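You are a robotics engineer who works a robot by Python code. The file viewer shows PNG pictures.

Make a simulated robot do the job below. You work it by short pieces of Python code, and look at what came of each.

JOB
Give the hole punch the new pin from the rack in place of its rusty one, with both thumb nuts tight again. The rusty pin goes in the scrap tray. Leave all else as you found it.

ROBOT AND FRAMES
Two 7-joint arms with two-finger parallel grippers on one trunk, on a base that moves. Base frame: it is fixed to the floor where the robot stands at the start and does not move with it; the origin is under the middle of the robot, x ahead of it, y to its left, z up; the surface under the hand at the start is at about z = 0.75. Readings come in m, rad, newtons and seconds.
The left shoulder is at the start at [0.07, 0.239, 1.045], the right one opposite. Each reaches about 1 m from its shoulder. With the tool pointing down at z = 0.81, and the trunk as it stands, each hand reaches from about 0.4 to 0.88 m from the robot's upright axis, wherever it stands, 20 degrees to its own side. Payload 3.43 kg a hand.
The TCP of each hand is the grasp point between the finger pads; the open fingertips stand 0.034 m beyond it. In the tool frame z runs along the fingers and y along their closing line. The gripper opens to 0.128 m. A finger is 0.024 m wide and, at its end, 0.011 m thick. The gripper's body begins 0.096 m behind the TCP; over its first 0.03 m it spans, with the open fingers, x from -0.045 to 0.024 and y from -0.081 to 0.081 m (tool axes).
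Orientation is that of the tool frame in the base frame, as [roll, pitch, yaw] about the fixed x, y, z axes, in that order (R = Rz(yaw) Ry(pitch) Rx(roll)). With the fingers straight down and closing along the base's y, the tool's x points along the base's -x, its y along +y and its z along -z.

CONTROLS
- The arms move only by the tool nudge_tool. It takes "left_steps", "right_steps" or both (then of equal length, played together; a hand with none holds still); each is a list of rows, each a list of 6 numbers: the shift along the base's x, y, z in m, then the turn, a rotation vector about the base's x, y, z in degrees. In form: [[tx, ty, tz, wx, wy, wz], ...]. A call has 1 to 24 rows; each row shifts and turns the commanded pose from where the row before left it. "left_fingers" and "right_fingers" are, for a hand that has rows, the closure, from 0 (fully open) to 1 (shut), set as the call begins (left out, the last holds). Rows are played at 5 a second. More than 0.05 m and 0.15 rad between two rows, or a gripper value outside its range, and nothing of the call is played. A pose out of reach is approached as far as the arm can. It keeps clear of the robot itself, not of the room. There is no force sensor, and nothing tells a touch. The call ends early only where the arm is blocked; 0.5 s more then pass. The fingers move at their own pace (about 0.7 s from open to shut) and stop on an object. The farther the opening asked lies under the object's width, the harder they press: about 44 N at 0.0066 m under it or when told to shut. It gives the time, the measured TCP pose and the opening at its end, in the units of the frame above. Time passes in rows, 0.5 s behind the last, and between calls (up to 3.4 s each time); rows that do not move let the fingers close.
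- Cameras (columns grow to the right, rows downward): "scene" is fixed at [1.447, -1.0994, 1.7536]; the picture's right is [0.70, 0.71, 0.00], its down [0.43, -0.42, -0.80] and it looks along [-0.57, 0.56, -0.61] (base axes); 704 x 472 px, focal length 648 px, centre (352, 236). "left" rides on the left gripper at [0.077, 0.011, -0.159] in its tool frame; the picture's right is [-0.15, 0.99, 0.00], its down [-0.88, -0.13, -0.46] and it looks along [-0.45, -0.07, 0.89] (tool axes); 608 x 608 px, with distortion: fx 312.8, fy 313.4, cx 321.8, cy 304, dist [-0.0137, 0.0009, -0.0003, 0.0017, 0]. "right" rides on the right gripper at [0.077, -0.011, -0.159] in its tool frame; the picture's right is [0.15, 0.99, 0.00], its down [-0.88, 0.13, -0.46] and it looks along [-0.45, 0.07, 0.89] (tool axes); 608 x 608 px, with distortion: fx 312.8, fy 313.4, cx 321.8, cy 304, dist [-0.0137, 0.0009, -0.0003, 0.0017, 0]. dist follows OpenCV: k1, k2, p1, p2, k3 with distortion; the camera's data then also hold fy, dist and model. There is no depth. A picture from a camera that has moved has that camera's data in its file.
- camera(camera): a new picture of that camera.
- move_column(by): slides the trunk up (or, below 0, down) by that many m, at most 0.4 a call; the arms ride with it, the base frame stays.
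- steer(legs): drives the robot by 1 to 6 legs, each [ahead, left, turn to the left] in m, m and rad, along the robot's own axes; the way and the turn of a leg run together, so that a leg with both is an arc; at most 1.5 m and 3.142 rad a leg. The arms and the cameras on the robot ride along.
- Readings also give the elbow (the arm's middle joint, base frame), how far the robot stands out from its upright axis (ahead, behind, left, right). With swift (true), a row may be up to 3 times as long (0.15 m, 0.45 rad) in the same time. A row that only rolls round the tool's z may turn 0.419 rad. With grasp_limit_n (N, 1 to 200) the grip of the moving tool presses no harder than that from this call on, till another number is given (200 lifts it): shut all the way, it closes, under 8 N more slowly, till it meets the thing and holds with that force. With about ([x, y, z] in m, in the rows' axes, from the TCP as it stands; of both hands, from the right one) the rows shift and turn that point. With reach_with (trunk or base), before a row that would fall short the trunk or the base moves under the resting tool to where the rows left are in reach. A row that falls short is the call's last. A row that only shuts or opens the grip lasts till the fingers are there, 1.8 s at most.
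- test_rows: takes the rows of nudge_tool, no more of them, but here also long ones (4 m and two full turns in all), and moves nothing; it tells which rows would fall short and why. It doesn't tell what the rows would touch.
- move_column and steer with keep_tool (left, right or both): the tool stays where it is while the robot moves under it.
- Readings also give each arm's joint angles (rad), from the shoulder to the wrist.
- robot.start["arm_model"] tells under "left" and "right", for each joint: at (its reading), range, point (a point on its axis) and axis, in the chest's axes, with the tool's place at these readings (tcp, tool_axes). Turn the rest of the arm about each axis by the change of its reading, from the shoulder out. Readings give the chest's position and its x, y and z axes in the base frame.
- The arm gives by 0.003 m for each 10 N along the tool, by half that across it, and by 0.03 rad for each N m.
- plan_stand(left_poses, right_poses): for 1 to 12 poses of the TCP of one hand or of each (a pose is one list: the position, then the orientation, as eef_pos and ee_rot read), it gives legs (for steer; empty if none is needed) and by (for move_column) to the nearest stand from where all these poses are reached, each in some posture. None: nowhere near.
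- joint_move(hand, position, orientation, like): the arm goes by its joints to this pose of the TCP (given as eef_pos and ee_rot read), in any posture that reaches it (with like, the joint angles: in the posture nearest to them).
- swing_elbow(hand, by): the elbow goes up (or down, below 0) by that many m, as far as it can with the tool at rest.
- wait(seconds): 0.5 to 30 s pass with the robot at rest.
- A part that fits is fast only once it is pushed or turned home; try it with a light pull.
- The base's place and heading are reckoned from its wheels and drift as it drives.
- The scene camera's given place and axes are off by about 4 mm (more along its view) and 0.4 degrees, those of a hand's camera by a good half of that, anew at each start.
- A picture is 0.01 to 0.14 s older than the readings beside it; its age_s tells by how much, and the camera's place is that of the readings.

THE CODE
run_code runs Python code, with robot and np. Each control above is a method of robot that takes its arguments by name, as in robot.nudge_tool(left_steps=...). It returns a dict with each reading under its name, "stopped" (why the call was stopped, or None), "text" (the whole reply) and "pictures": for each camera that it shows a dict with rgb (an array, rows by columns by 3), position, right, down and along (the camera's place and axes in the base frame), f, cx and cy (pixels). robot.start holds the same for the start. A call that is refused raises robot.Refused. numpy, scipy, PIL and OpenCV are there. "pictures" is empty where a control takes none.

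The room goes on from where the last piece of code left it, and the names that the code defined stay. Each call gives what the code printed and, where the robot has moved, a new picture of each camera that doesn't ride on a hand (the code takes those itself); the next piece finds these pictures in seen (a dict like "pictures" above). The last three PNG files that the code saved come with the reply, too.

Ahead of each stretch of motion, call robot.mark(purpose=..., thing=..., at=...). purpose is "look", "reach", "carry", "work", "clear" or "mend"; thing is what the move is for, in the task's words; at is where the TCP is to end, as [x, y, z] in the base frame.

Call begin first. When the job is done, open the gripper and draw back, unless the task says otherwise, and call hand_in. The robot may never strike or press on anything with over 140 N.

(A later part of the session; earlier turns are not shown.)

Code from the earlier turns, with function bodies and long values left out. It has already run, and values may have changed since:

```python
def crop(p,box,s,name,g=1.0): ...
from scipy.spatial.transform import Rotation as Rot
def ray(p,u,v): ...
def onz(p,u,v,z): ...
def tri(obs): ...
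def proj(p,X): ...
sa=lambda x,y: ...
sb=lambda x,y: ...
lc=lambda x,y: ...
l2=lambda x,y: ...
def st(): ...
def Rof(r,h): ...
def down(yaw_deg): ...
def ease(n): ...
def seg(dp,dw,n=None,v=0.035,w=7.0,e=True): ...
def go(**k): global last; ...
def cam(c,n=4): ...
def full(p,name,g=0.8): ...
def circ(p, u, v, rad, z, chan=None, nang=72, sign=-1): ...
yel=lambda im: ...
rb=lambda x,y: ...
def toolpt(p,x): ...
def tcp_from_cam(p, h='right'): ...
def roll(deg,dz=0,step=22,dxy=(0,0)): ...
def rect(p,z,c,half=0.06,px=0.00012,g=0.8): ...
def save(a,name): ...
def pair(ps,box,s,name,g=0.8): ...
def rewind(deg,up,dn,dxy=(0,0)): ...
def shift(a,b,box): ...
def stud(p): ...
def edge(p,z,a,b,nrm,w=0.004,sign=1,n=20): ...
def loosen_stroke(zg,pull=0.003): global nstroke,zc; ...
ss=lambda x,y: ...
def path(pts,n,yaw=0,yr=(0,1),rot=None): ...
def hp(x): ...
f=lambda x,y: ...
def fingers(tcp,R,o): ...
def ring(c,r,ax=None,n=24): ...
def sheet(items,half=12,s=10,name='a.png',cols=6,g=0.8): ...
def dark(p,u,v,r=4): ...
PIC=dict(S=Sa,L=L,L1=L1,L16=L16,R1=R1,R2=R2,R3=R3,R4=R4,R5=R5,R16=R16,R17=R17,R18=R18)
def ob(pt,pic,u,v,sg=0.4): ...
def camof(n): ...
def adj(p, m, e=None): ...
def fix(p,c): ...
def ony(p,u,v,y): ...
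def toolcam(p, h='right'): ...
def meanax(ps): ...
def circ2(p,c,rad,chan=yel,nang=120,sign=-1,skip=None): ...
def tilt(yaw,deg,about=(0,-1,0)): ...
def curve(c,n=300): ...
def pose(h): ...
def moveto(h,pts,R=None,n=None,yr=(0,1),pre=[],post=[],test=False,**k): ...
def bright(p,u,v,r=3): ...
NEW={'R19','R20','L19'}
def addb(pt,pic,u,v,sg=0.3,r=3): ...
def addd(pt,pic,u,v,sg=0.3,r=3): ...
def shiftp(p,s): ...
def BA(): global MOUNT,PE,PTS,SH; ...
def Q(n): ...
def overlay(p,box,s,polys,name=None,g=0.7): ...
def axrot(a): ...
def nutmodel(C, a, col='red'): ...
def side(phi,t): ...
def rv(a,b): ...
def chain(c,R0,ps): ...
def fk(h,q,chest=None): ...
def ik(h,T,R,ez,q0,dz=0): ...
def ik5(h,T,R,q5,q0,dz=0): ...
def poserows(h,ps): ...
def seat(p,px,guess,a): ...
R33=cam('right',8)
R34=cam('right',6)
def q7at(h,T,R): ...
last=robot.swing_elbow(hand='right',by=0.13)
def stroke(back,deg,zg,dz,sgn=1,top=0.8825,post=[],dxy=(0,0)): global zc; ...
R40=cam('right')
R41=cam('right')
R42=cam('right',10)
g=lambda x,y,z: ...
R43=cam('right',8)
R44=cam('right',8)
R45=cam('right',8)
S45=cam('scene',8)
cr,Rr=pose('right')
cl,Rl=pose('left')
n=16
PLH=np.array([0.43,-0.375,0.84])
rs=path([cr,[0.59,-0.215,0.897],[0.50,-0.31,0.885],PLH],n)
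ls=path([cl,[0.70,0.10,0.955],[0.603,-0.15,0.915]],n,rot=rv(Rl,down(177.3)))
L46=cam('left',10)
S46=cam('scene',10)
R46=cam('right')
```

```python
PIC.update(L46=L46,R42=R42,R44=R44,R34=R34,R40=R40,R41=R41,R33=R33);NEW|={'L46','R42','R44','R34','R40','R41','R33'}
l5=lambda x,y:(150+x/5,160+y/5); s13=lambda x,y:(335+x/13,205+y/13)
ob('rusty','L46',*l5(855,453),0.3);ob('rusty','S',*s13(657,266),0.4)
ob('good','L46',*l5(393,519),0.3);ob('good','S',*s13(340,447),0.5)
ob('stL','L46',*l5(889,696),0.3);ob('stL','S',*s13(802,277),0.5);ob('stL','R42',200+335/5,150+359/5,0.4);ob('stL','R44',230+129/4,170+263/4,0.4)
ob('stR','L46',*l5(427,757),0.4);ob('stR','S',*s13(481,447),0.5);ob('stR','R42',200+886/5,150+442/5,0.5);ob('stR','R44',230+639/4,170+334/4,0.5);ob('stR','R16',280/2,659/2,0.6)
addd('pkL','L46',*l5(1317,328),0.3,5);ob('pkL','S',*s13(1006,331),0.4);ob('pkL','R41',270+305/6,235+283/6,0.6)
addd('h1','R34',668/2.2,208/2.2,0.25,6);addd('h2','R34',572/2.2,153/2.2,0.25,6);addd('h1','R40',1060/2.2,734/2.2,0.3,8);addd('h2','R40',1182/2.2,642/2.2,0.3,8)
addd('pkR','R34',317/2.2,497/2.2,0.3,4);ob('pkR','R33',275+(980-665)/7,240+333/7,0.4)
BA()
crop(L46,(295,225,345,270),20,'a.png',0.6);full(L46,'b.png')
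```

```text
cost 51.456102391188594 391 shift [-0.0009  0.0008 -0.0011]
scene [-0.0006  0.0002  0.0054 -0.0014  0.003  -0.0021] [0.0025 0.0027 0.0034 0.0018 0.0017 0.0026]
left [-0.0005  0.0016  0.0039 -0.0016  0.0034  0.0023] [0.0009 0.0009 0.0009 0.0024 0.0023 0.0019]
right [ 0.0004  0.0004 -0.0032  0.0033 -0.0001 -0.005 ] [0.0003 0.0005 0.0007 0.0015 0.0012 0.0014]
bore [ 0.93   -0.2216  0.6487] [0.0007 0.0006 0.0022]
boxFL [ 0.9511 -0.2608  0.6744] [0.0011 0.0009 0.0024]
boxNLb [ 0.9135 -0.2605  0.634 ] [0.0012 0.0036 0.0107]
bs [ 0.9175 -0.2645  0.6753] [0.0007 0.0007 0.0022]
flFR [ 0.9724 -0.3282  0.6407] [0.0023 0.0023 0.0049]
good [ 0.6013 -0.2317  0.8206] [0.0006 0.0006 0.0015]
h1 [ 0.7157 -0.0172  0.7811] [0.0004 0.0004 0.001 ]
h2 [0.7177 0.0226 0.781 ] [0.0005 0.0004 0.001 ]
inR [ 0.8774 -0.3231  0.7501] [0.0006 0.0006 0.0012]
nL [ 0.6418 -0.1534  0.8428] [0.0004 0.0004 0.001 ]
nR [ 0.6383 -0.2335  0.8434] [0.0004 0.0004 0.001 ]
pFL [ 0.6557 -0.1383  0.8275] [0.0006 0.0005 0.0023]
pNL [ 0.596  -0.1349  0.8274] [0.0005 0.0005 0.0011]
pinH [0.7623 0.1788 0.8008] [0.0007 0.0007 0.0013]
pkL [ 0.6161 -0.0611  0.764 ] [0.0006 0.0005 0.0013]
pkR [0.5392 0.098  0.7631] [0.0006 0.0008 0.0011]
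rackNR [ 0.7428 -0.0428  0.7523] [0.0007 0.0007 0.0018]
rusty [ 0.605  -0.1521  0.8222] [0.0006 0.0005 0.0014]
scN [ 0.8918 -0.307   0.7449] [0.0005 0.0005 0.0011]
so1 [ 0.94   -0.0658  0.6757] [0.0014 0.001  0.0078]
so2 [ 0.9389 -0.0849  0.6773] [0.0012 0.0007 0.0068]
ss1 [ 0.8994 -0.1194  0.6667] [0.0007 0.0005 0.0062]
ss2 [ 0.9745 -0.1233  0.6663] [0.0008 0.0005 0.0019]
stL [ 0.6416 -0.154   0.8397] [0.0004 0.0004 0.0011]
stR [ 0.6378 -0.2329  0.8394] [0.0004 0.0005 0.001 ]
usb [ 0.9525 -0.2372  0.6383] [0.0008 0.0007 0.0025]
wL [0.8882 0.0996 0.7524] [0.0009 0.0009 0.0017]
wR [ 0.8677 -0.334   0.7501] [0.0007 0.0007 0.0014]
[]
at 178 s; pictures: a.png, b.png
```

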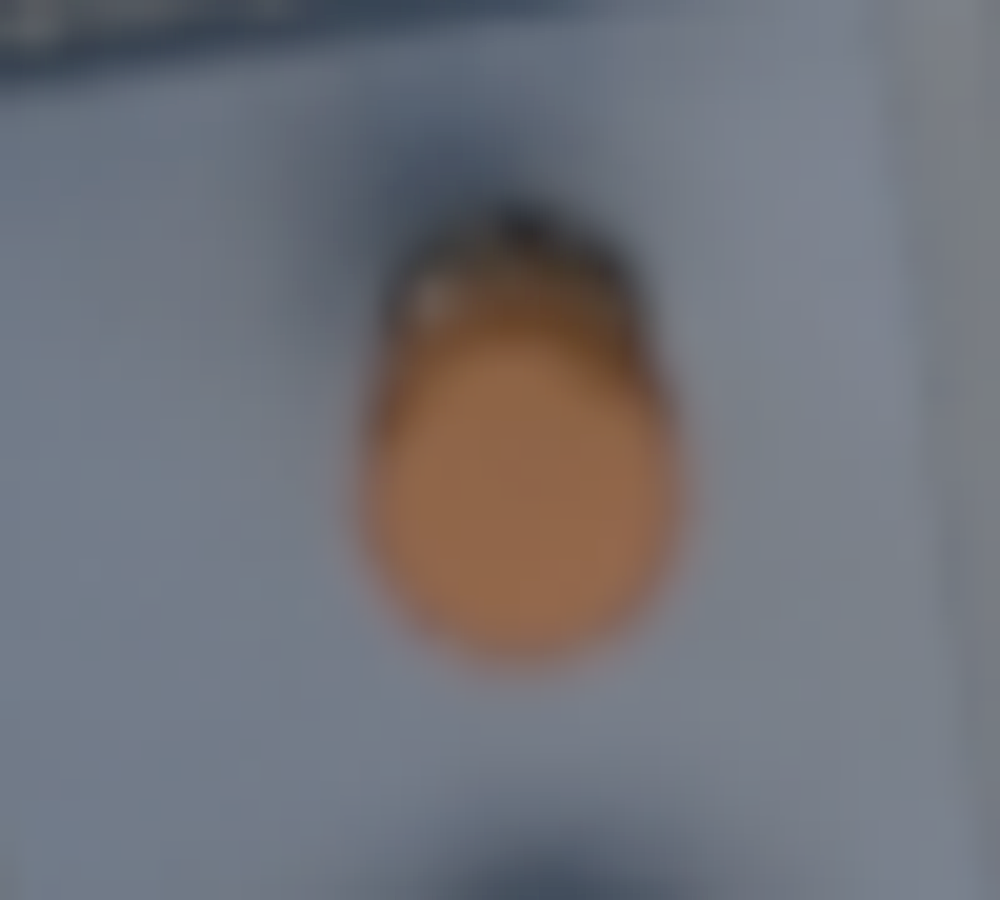

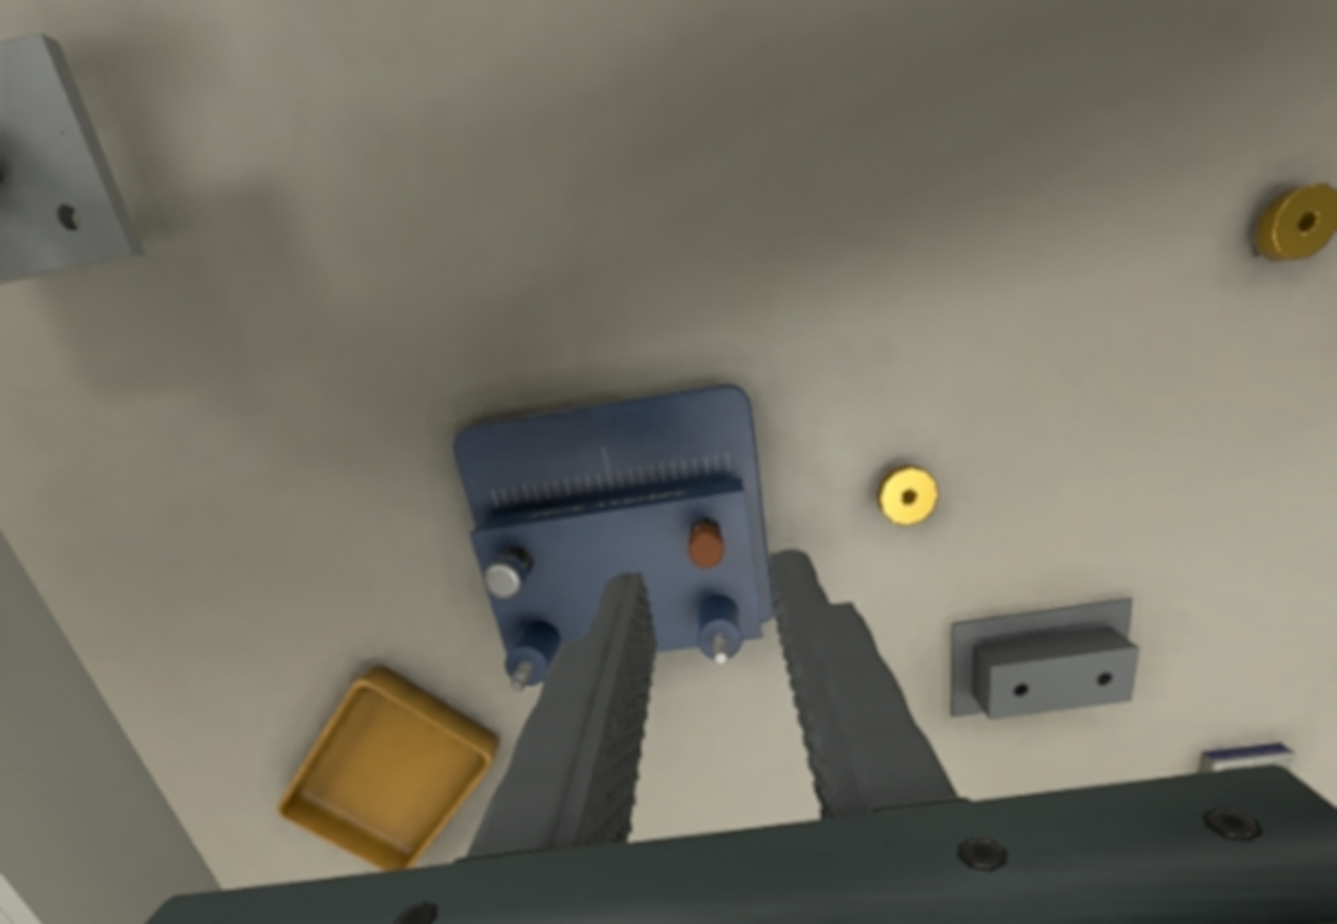

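```python
addd('h1','L46',1020/2.2,690/2.2,0.25,5);addd('h2','L46',1104/2.2,679/2.2,0.25,5);addd('pkR','L46',1306/2.2,222/2.2,0.4,6)
import io,contextlib
with contextlib.redirect_stdout(io.StringIO()): BA()
print(MOUNT,{k:PTS[k] for k in ('rusty','good','pinH','stL','stR','pkL','pkR')})
RU=PTS['rusty'].copy()
robot.mark(purpose='reach',thing='rusty pin',at=[RU[0],RU[1],0.8445])
moveto('left',[[RU[0],RU[1],0.875],[RU[0],RU[1],0.8445]],down(177.3),n=6,post=[[0]*6,[0]*6],left_fingers=0.77)
L47=cam('left',10);print(pose('left')[0])
red=lambda im:im[...,0]-im[...,2]
print(circ2(toolcam(L47,'left'),[0,0,0.023],0.0068,red))
crop(L47,(270,235,380,345),9,'a.png',0.7)
```

```text
{'scene': array([-0.0005,  0.0003,  0.0054, -0.0013,  0.003 , -0.0018]), 'left': array([-0.0009,  0.0017,  0.0034, -0.0012,  0.0048,  0.0021]), 'right': array([ 0.0004,  0.0004, -0.0032,  0.0034, -0.    , -0.0049])} {'rusty': array([ 0.6049, -0.152 ,  0.8222]), 'good': array([ 0.6012, -0.2317,  0.8207]), 'pinH': array([0.7624, 0.1789, 0.8007]), 'stL': array([ 0.6416, -0.1539,  0.8397]), 'stR': array([ 0.6379, -0.2328,  0.8395]), 'pkL': array([ 0.6159, -0.0607,  0.7643]), 'pkR': array([0.5393, 0.0979, 0.763 ])}
t 179.8 stopped None
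left [ 0.6067 -0.1529  0.8411] [-3.139  0.001  3.093] 0.0299 [ 1.276 -0.068 -1.695  1.377  1.297 -1.414  1.438]
[ 0.6064 -0.1528  0.8413]
(array([0.0027, 0.0004, 0.023 ]), np.float64(0.008), np.float64(-2.4), np.float64(2e-05))
at 180 s; pictures: scene, a.png
```

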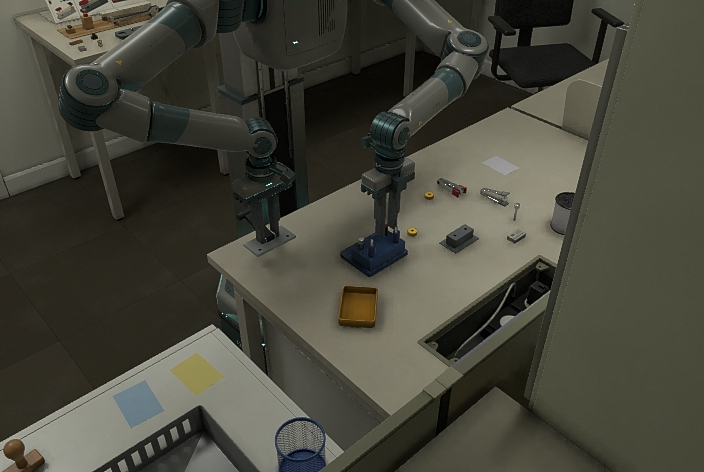

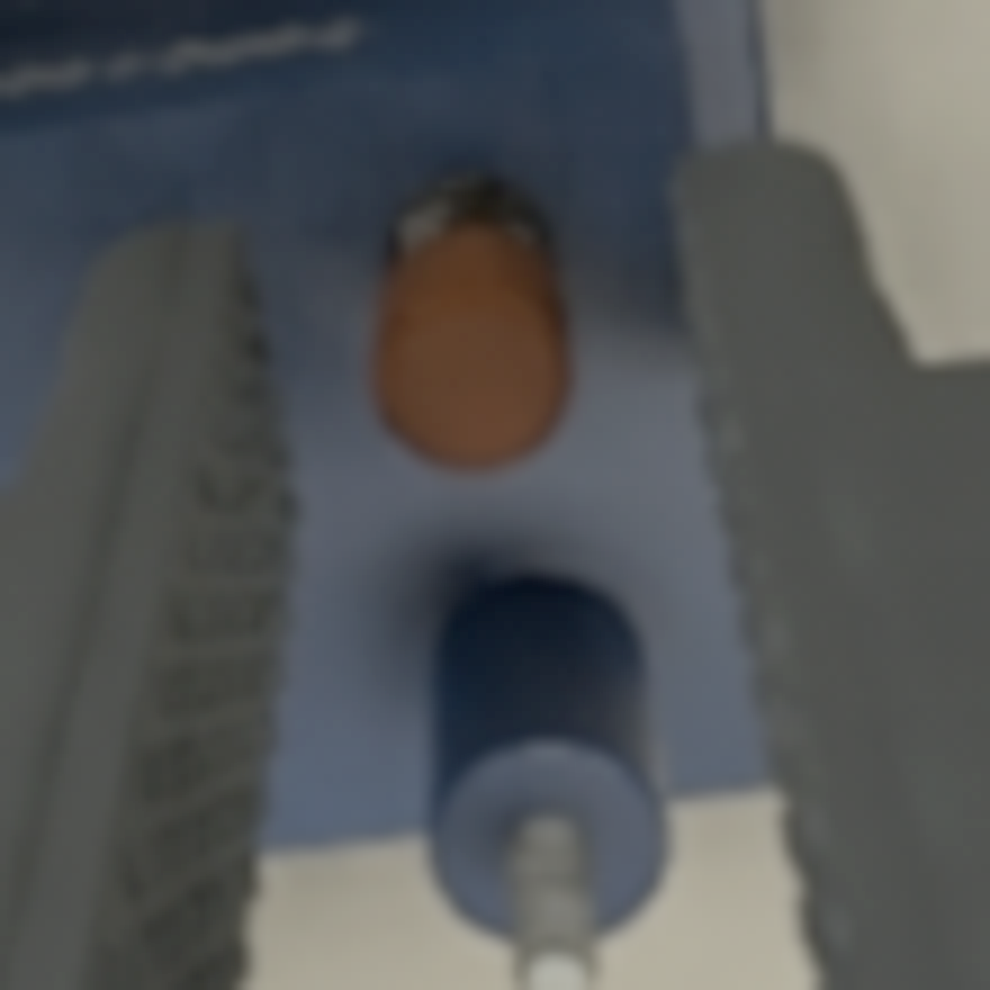

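```python
TL=toolcam(L47,'left');print(onz(TL,270+472/9,235+378/9,0.0192))
go(left_steps=[[-0.0012,0.0003,0.0035,0,0,0],[0]*6])
go(left_steps=[[0]*6],left_fingers=1.0,grasp_limit_n=35)
L48=cam('left',8);PIN0=pose('left');print(PIN0[0])
crop(L48,(270,235,380,345),9,'a.png',0.7)
```

```text
[0.0024 0.0002 0.0192]
t 180.5 stopped None
left [ 0.6056 -0.1525  0.8444] [-3.139  0.001  3.095] 0.0299 [ 1.281 -0.065 -1.691  1.388  1.299 -1.419  1.443]
t 181.2 stopped None
left [ 0.6051 -0.1509  0.847 ] [-3.136  0.003  3.095] 0.0128 [ 1.281 -0.063 -1.689  1.395  1.297 -1.417  1.447]
[ 0.6054 -0.1515  0.847 ]
at 181 s; pictures: scene, a.png
```

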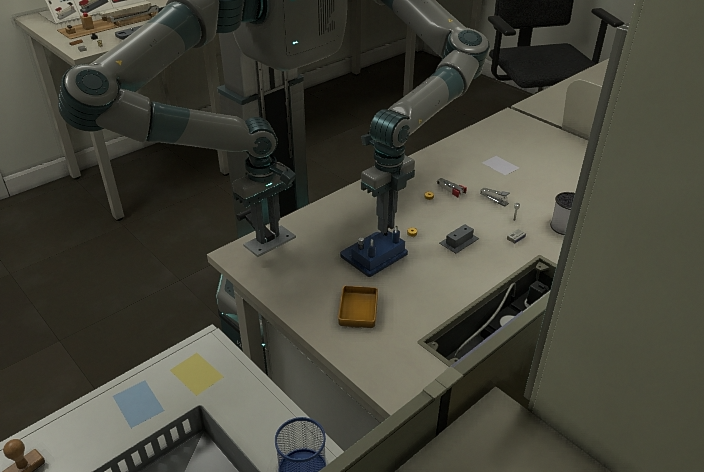

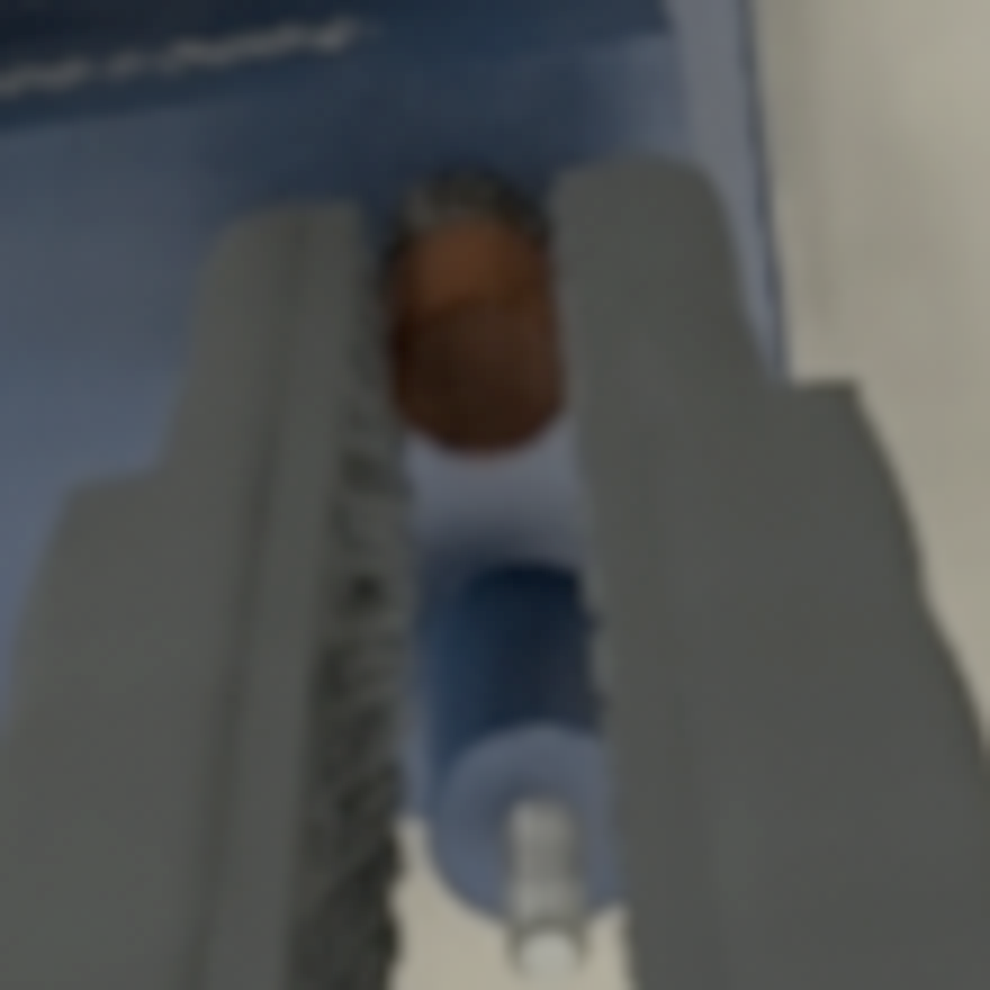

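```python
robot.mark(purpose='carry',thing='rusty pin',at=[0.605,-0.152,0.895])
go(left_steps=seg([0,0,0.048],[0,0,0],9)+[[0]*6])
L49=cam('left',10);S49=cam('scene',10);print(pose('left')[0])
crop(L49,(270,215,380,325),9,'a.png',0.6);crop(S49,(355,200,415,260),16,'b.png',0.6)
```

```text
t 183.4 stopped None
left [ 0.6067 -0.1524  0.8932] [-3.136  0.003  3.095] 0.0127 [ 1.351 -0.052 -1.653  1.447  1.356 -1.468  1.473]
[ 0.6063 -0.152   0.8946]
at 183 s; pictures: scene, a.png, b.png
```

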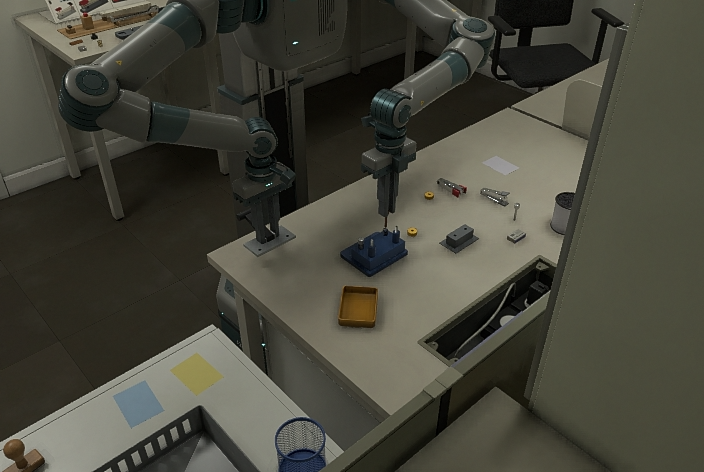

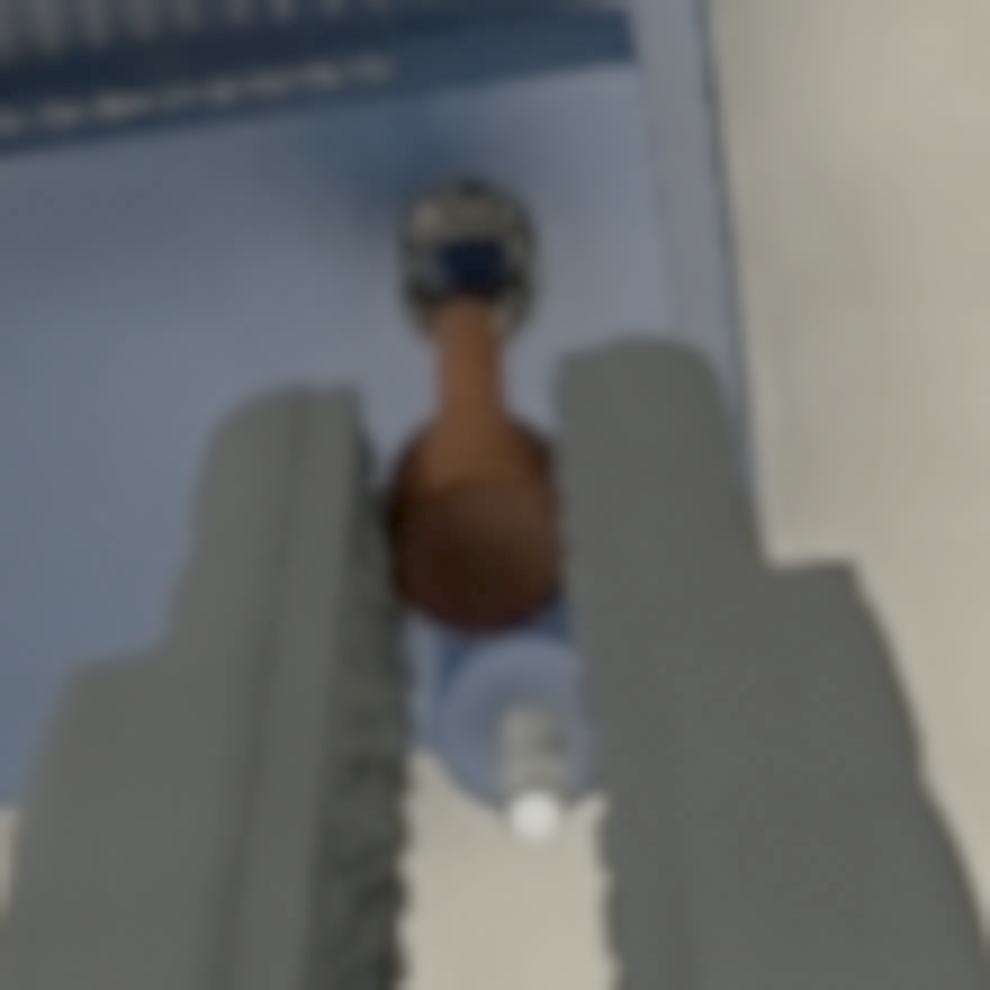

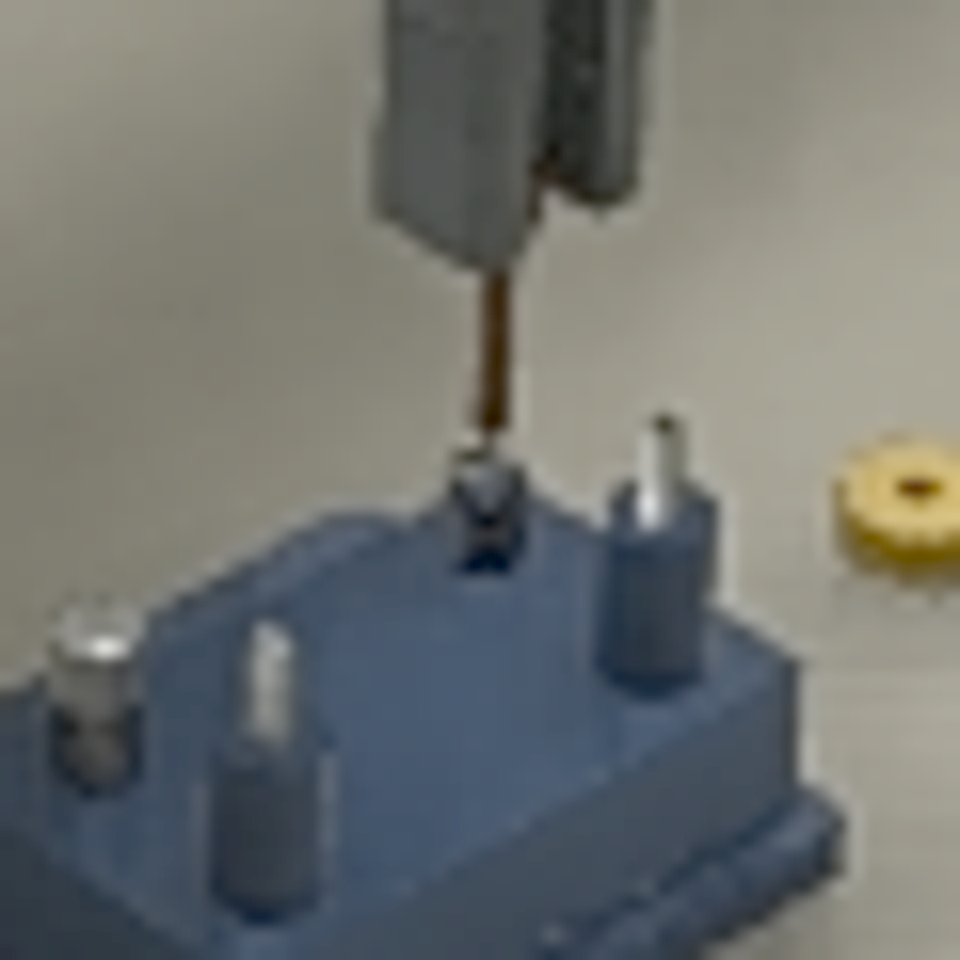

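```python
Rt=Rot.from_rotvec([0,0,np.radians(-50.5)])*tilt(180,30)
Tt=np.array([0.724,-0.367,0.7565])-Rt.apply([0.001,0,0.075]);print(Tt)
robot.mark(purpose='carry',thing='rusty pin',at=list(Tt))
pts=[[0.612,-0.165,0.93],[0.66,-0.25,0.925],Tt+[-0.005,0.006,0.035],Tt]
moveto('left',pts,Rt,n=16,yr=(0.15,0.85),pre=[[0,0,0.01,0,0,0]],test=True)
moveto('left',pts,Rt,n=16,yr=(0.15,0.85),pre=[[0,0,0.01,0,0,0]],post=[[0]*6])
L50=cam('left');S50=cam('scene');c,R0=pose('left');print(c+R0.apply([0.001,0,0.075]),last['left_elbow'])
crop(L50,(200,150,440,380),4,'a.png',0.7);crop(S50,(320,230,420,340),9,'b.png',0.7)
```

```text
[ 0.7007 -0.3387  0.822 ]
every row is in reach
t 187.3 stopped None
left [ 0.7021 -0.3391  0.8224] [3.141 0.525 2.259] 0.0127 [ 1.216 -0.368 -1.768  0.85   1.091 -0.833  0.531]
[ 0.7249 -0.3677  0.7573] [0.4977, 0.056, 1.1241]
at 187 s; pictures: scene, a.png, b.png
```

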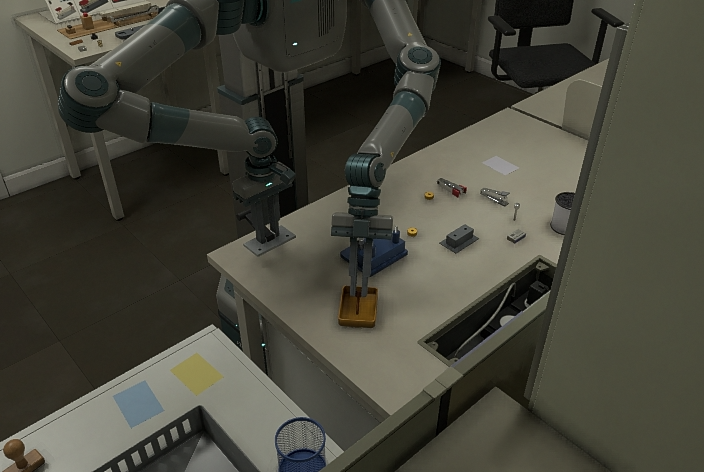

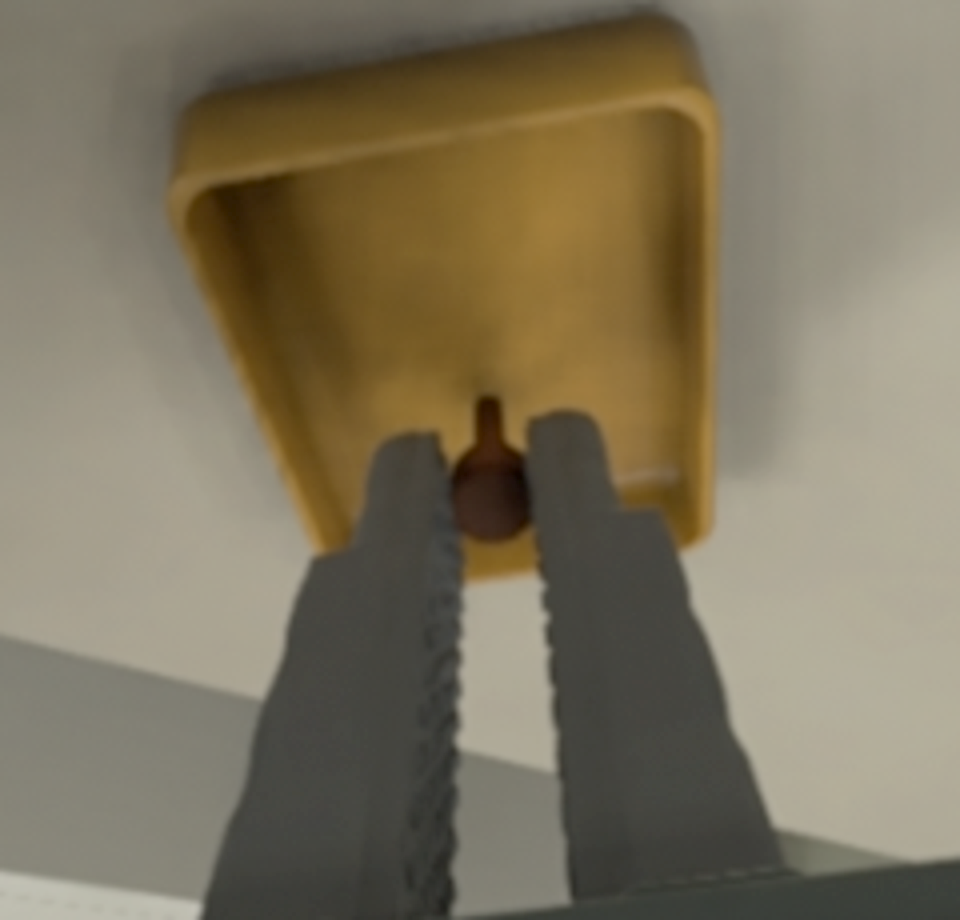

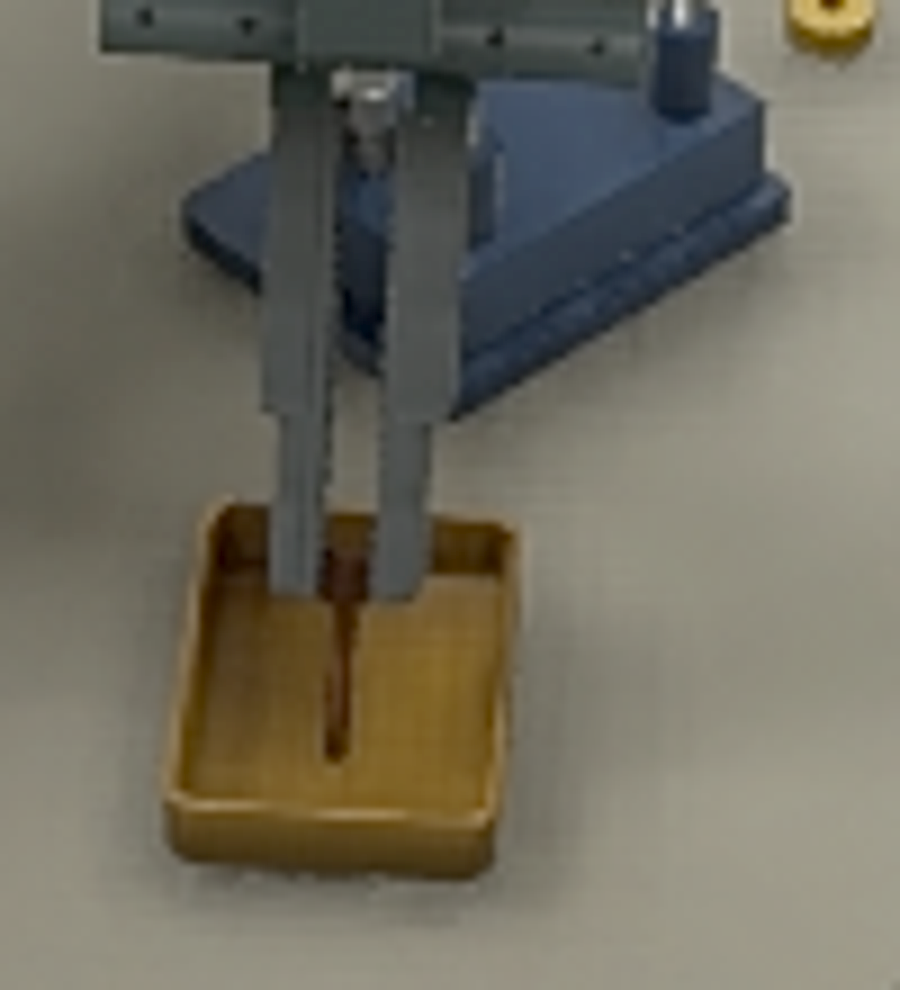

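```python
go(left_steps=[[0,0,-0.002,0,0,0],[0]*6])
robot.mark(purpose='clear',thing='rusty pin',at=[0.70,-0.339,0.82])
go(left_steps=[[0]*6,[0]*6,[0]*6],left_fingers=0.75)
L51=cam('left');crop(L51,(200,150,440,380),4,'a.png',0.7)
NP=PTS['pinH'].copy()
robot.mark(purpose='reach',thing='new pin',at=[NP[0],NP[1],0.865])
moveto('left',[[0.703,-0.315,0.885],[0.725,-0.12,0.92],[0.755,0.11,0.905],[NP[0],NP[1],0.866]],down(177.3),n=20,yr=(0.05,0.7),post=[[0]*6,[0]*6])
L52=cam('left',10);S52=cam('scene',8);print(pose('left')[0]);crop(L52,(270,215,380,325),9,'b.png',0.8);crop(S52,(330,200,430,335),7,'c.png',0.7)
```

```text
t 187.9 stopped None
left [ 0.6991 -0.3381  0.8196] [3.141 0.53  2.26 ] 0.0127 [ 1.215 -0.365 -1.772  0.857  1.082 -0.829  0.539]
t 188.8 stopped None
left [ 0.7007 -0.3385  0.8191] [3.14  0.527 2.258] 0.0315 [ 1.213 -0.365 -1.772  0.853  1.082 -0.827  0.536]
t 193.3 stopped None
left [0.7605 0.1808 0.8687] [ 3.137 -0.004  3.095] 0.0315 [ 1.358  0.489 -1.635  1.342  1.419 -1.37   0.827]
[0.7605 0.1803 0.869 ]
at 193 s; pictures: scene, a.png, b.png, c.png
```

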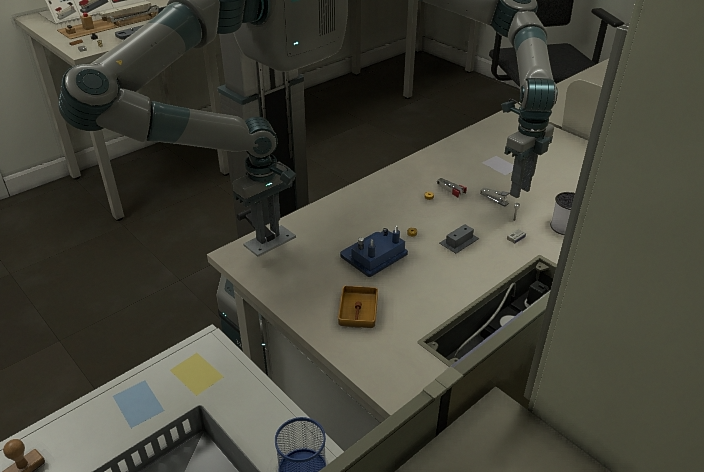

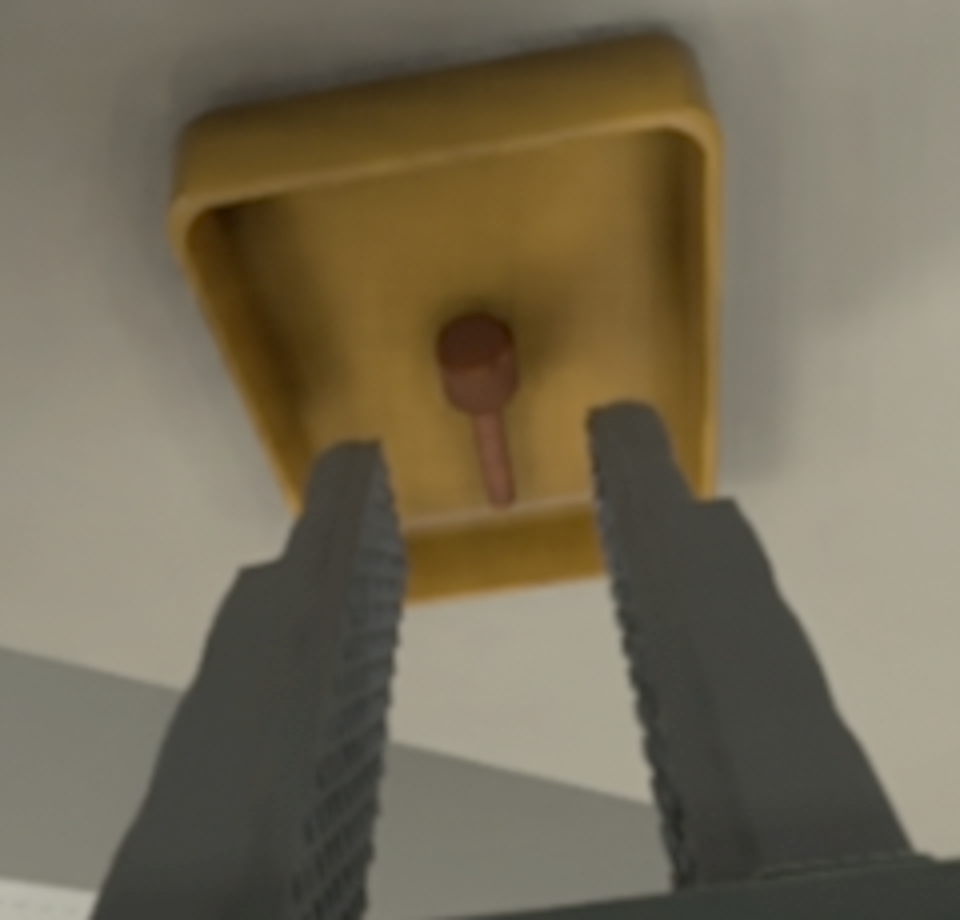

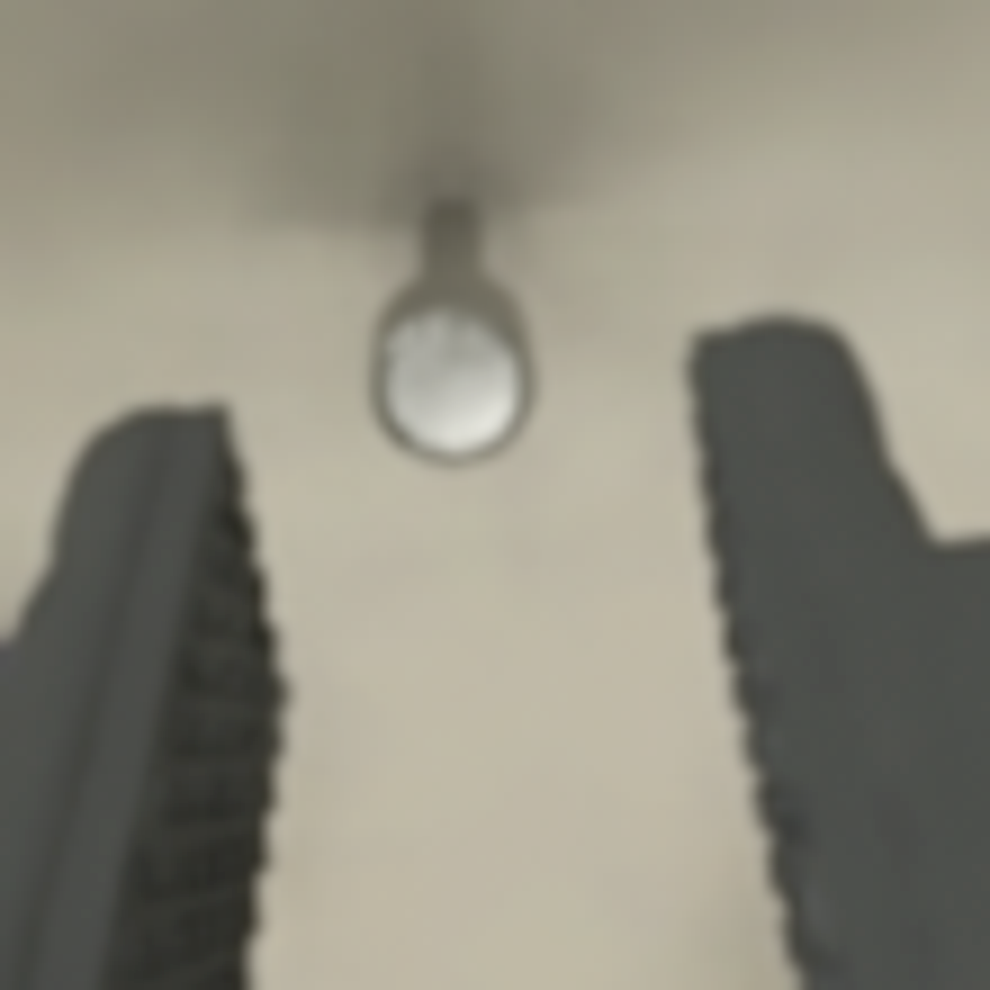

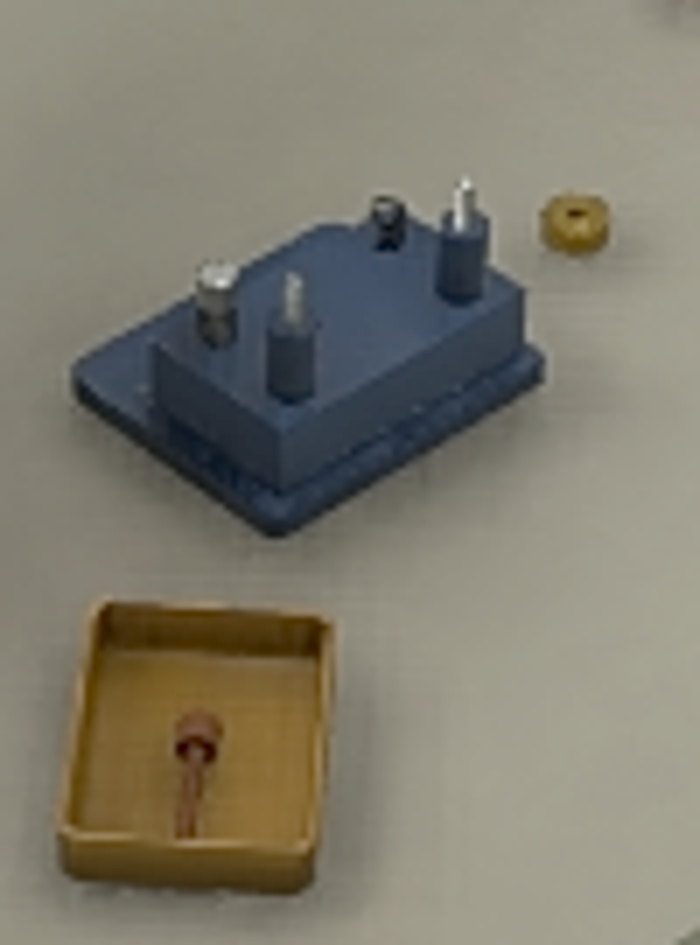

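```python
Q52=fix(L52,'left');h=onz(Q52,270+455/9,215+385/9,0.8007);print(h,NP,onz(Q52,270+453/9,215+222/9,0.751))
c,R0=pose('left');print(c,R0.apply([0,0,1]))
d=np.r_[h[:2],0.8245]-c
# the arm rests a little short of its aim on the side it came from; allow for that
go(left_steps=seg(d+[-0.0008,0.0006,0.0015],[0,0,0],7)+[[0]*6,[0]*6])
L53=cam('left',10);print(pose('left')[0]);crop(L53,(270,235,380,345),9,'a.png',0.8)
```

```text
[0.7623 0.1782 0.8007] [0.7624 0.1789 0.8007] [0.7622 0.1782 0.751 ]
[0.7605 0.1803 0.869 ] [-0.0038  0.0048 -1.    ]
t 195.3 stopped None
left [0.7623 0.1776 0.8247] [ 3.137 -0.004  3.095] 0.0315 [ 1.311  0.456 -1.669  1.269  1.401 -1.304  0.801]
[0.7629 0.1774 0.8252]
at 195 s; pictures: scene, a.png
```

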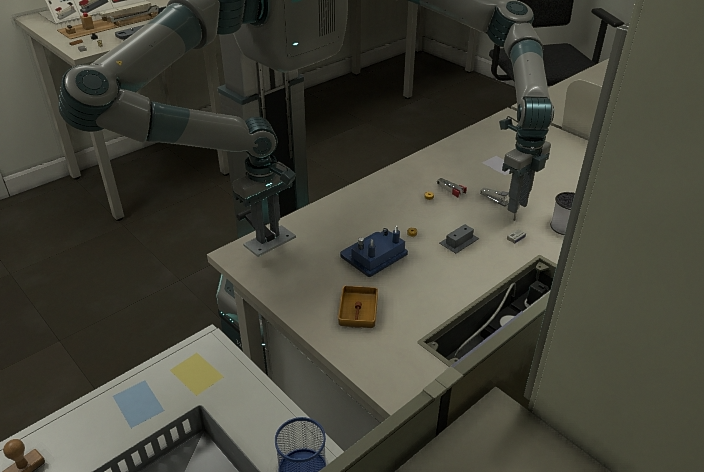

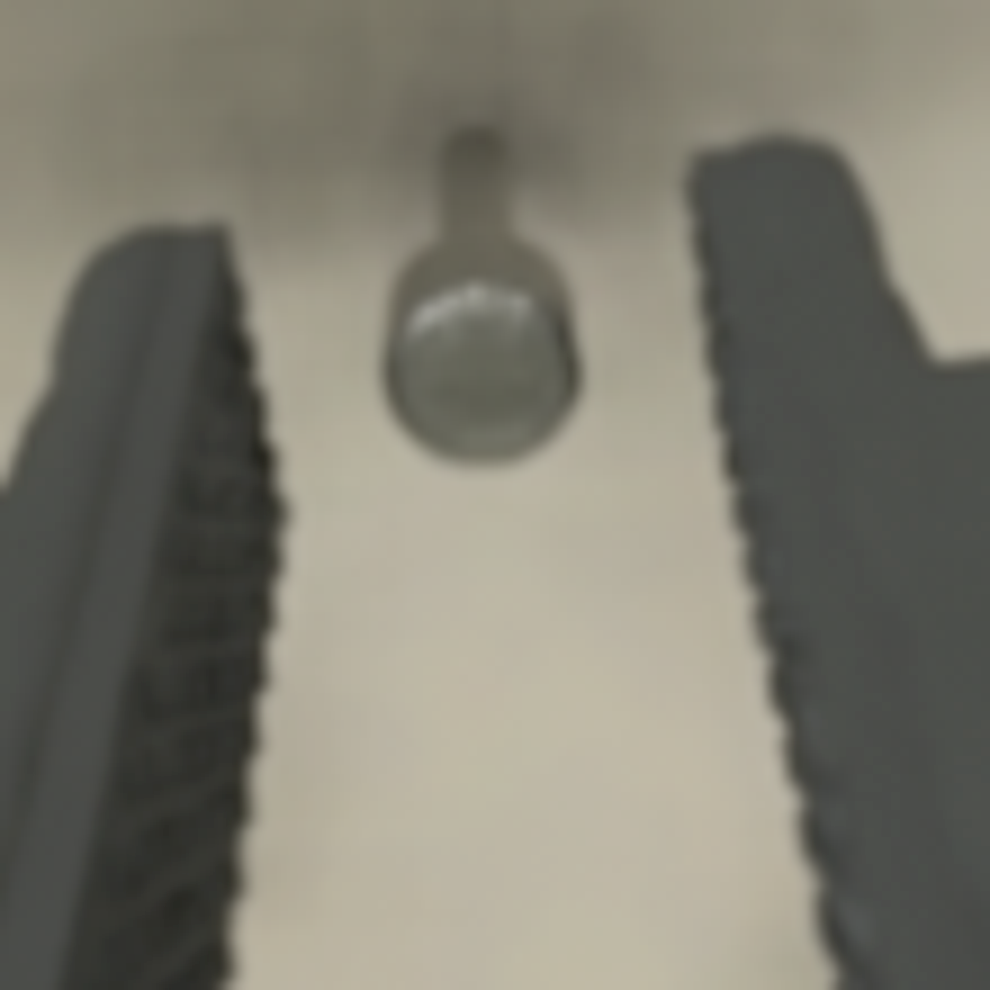

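```python
go(left_steps=[[0]*6],left_fingers=1.0,grasp_limit_n=35)
L54=cam('left',8)
pair([L53,L54],(290,235,360,305),9,'a.png',0.8)
if 0.011<last['left_opening']<0.0145:
    robot.mark(purpose='carry',thing='new pin',at=[0.605,-0.152,0.895])
    moveto('left',[[0.752,0.165,0.875],[0.68,0.0,0.915],[0.612,-0.125,0.915],[0.6052,-0.1518,0.896]],down(177.3),n=20,pre=[[0,0,0.008,0,0,0]],post=[[0]*6,[0]*6])
    L55=cam('left',12);S55=cam('scene',12);print(pose('left')[0])
    pair([L49,L55],(290,220,360,315),10,'b.png',0.6);pair([S49,S55],(372,205,402,245),22,'c.png',0.6)
```

```text
t 196.8 stopped None
left [0.7639 0.1782 0.8235] [ 3.138 -0.002  3.095] 0.0126 [ 1.309  0.456 -1.667  1.267  1.401 -1.302  0.799]
t 201.4 stopped None
left [ 0.6054 -0.1518  0.8966] [-3.141  0.002  3.093] 0.0126 [ 1.375 -0.056 -1.663  1.452  1.381 -1.466  1.482]
[ 0.6048 -0.1521  0.8973]
at 201 s; pictures: scene, a.png, b.png, c.png
```

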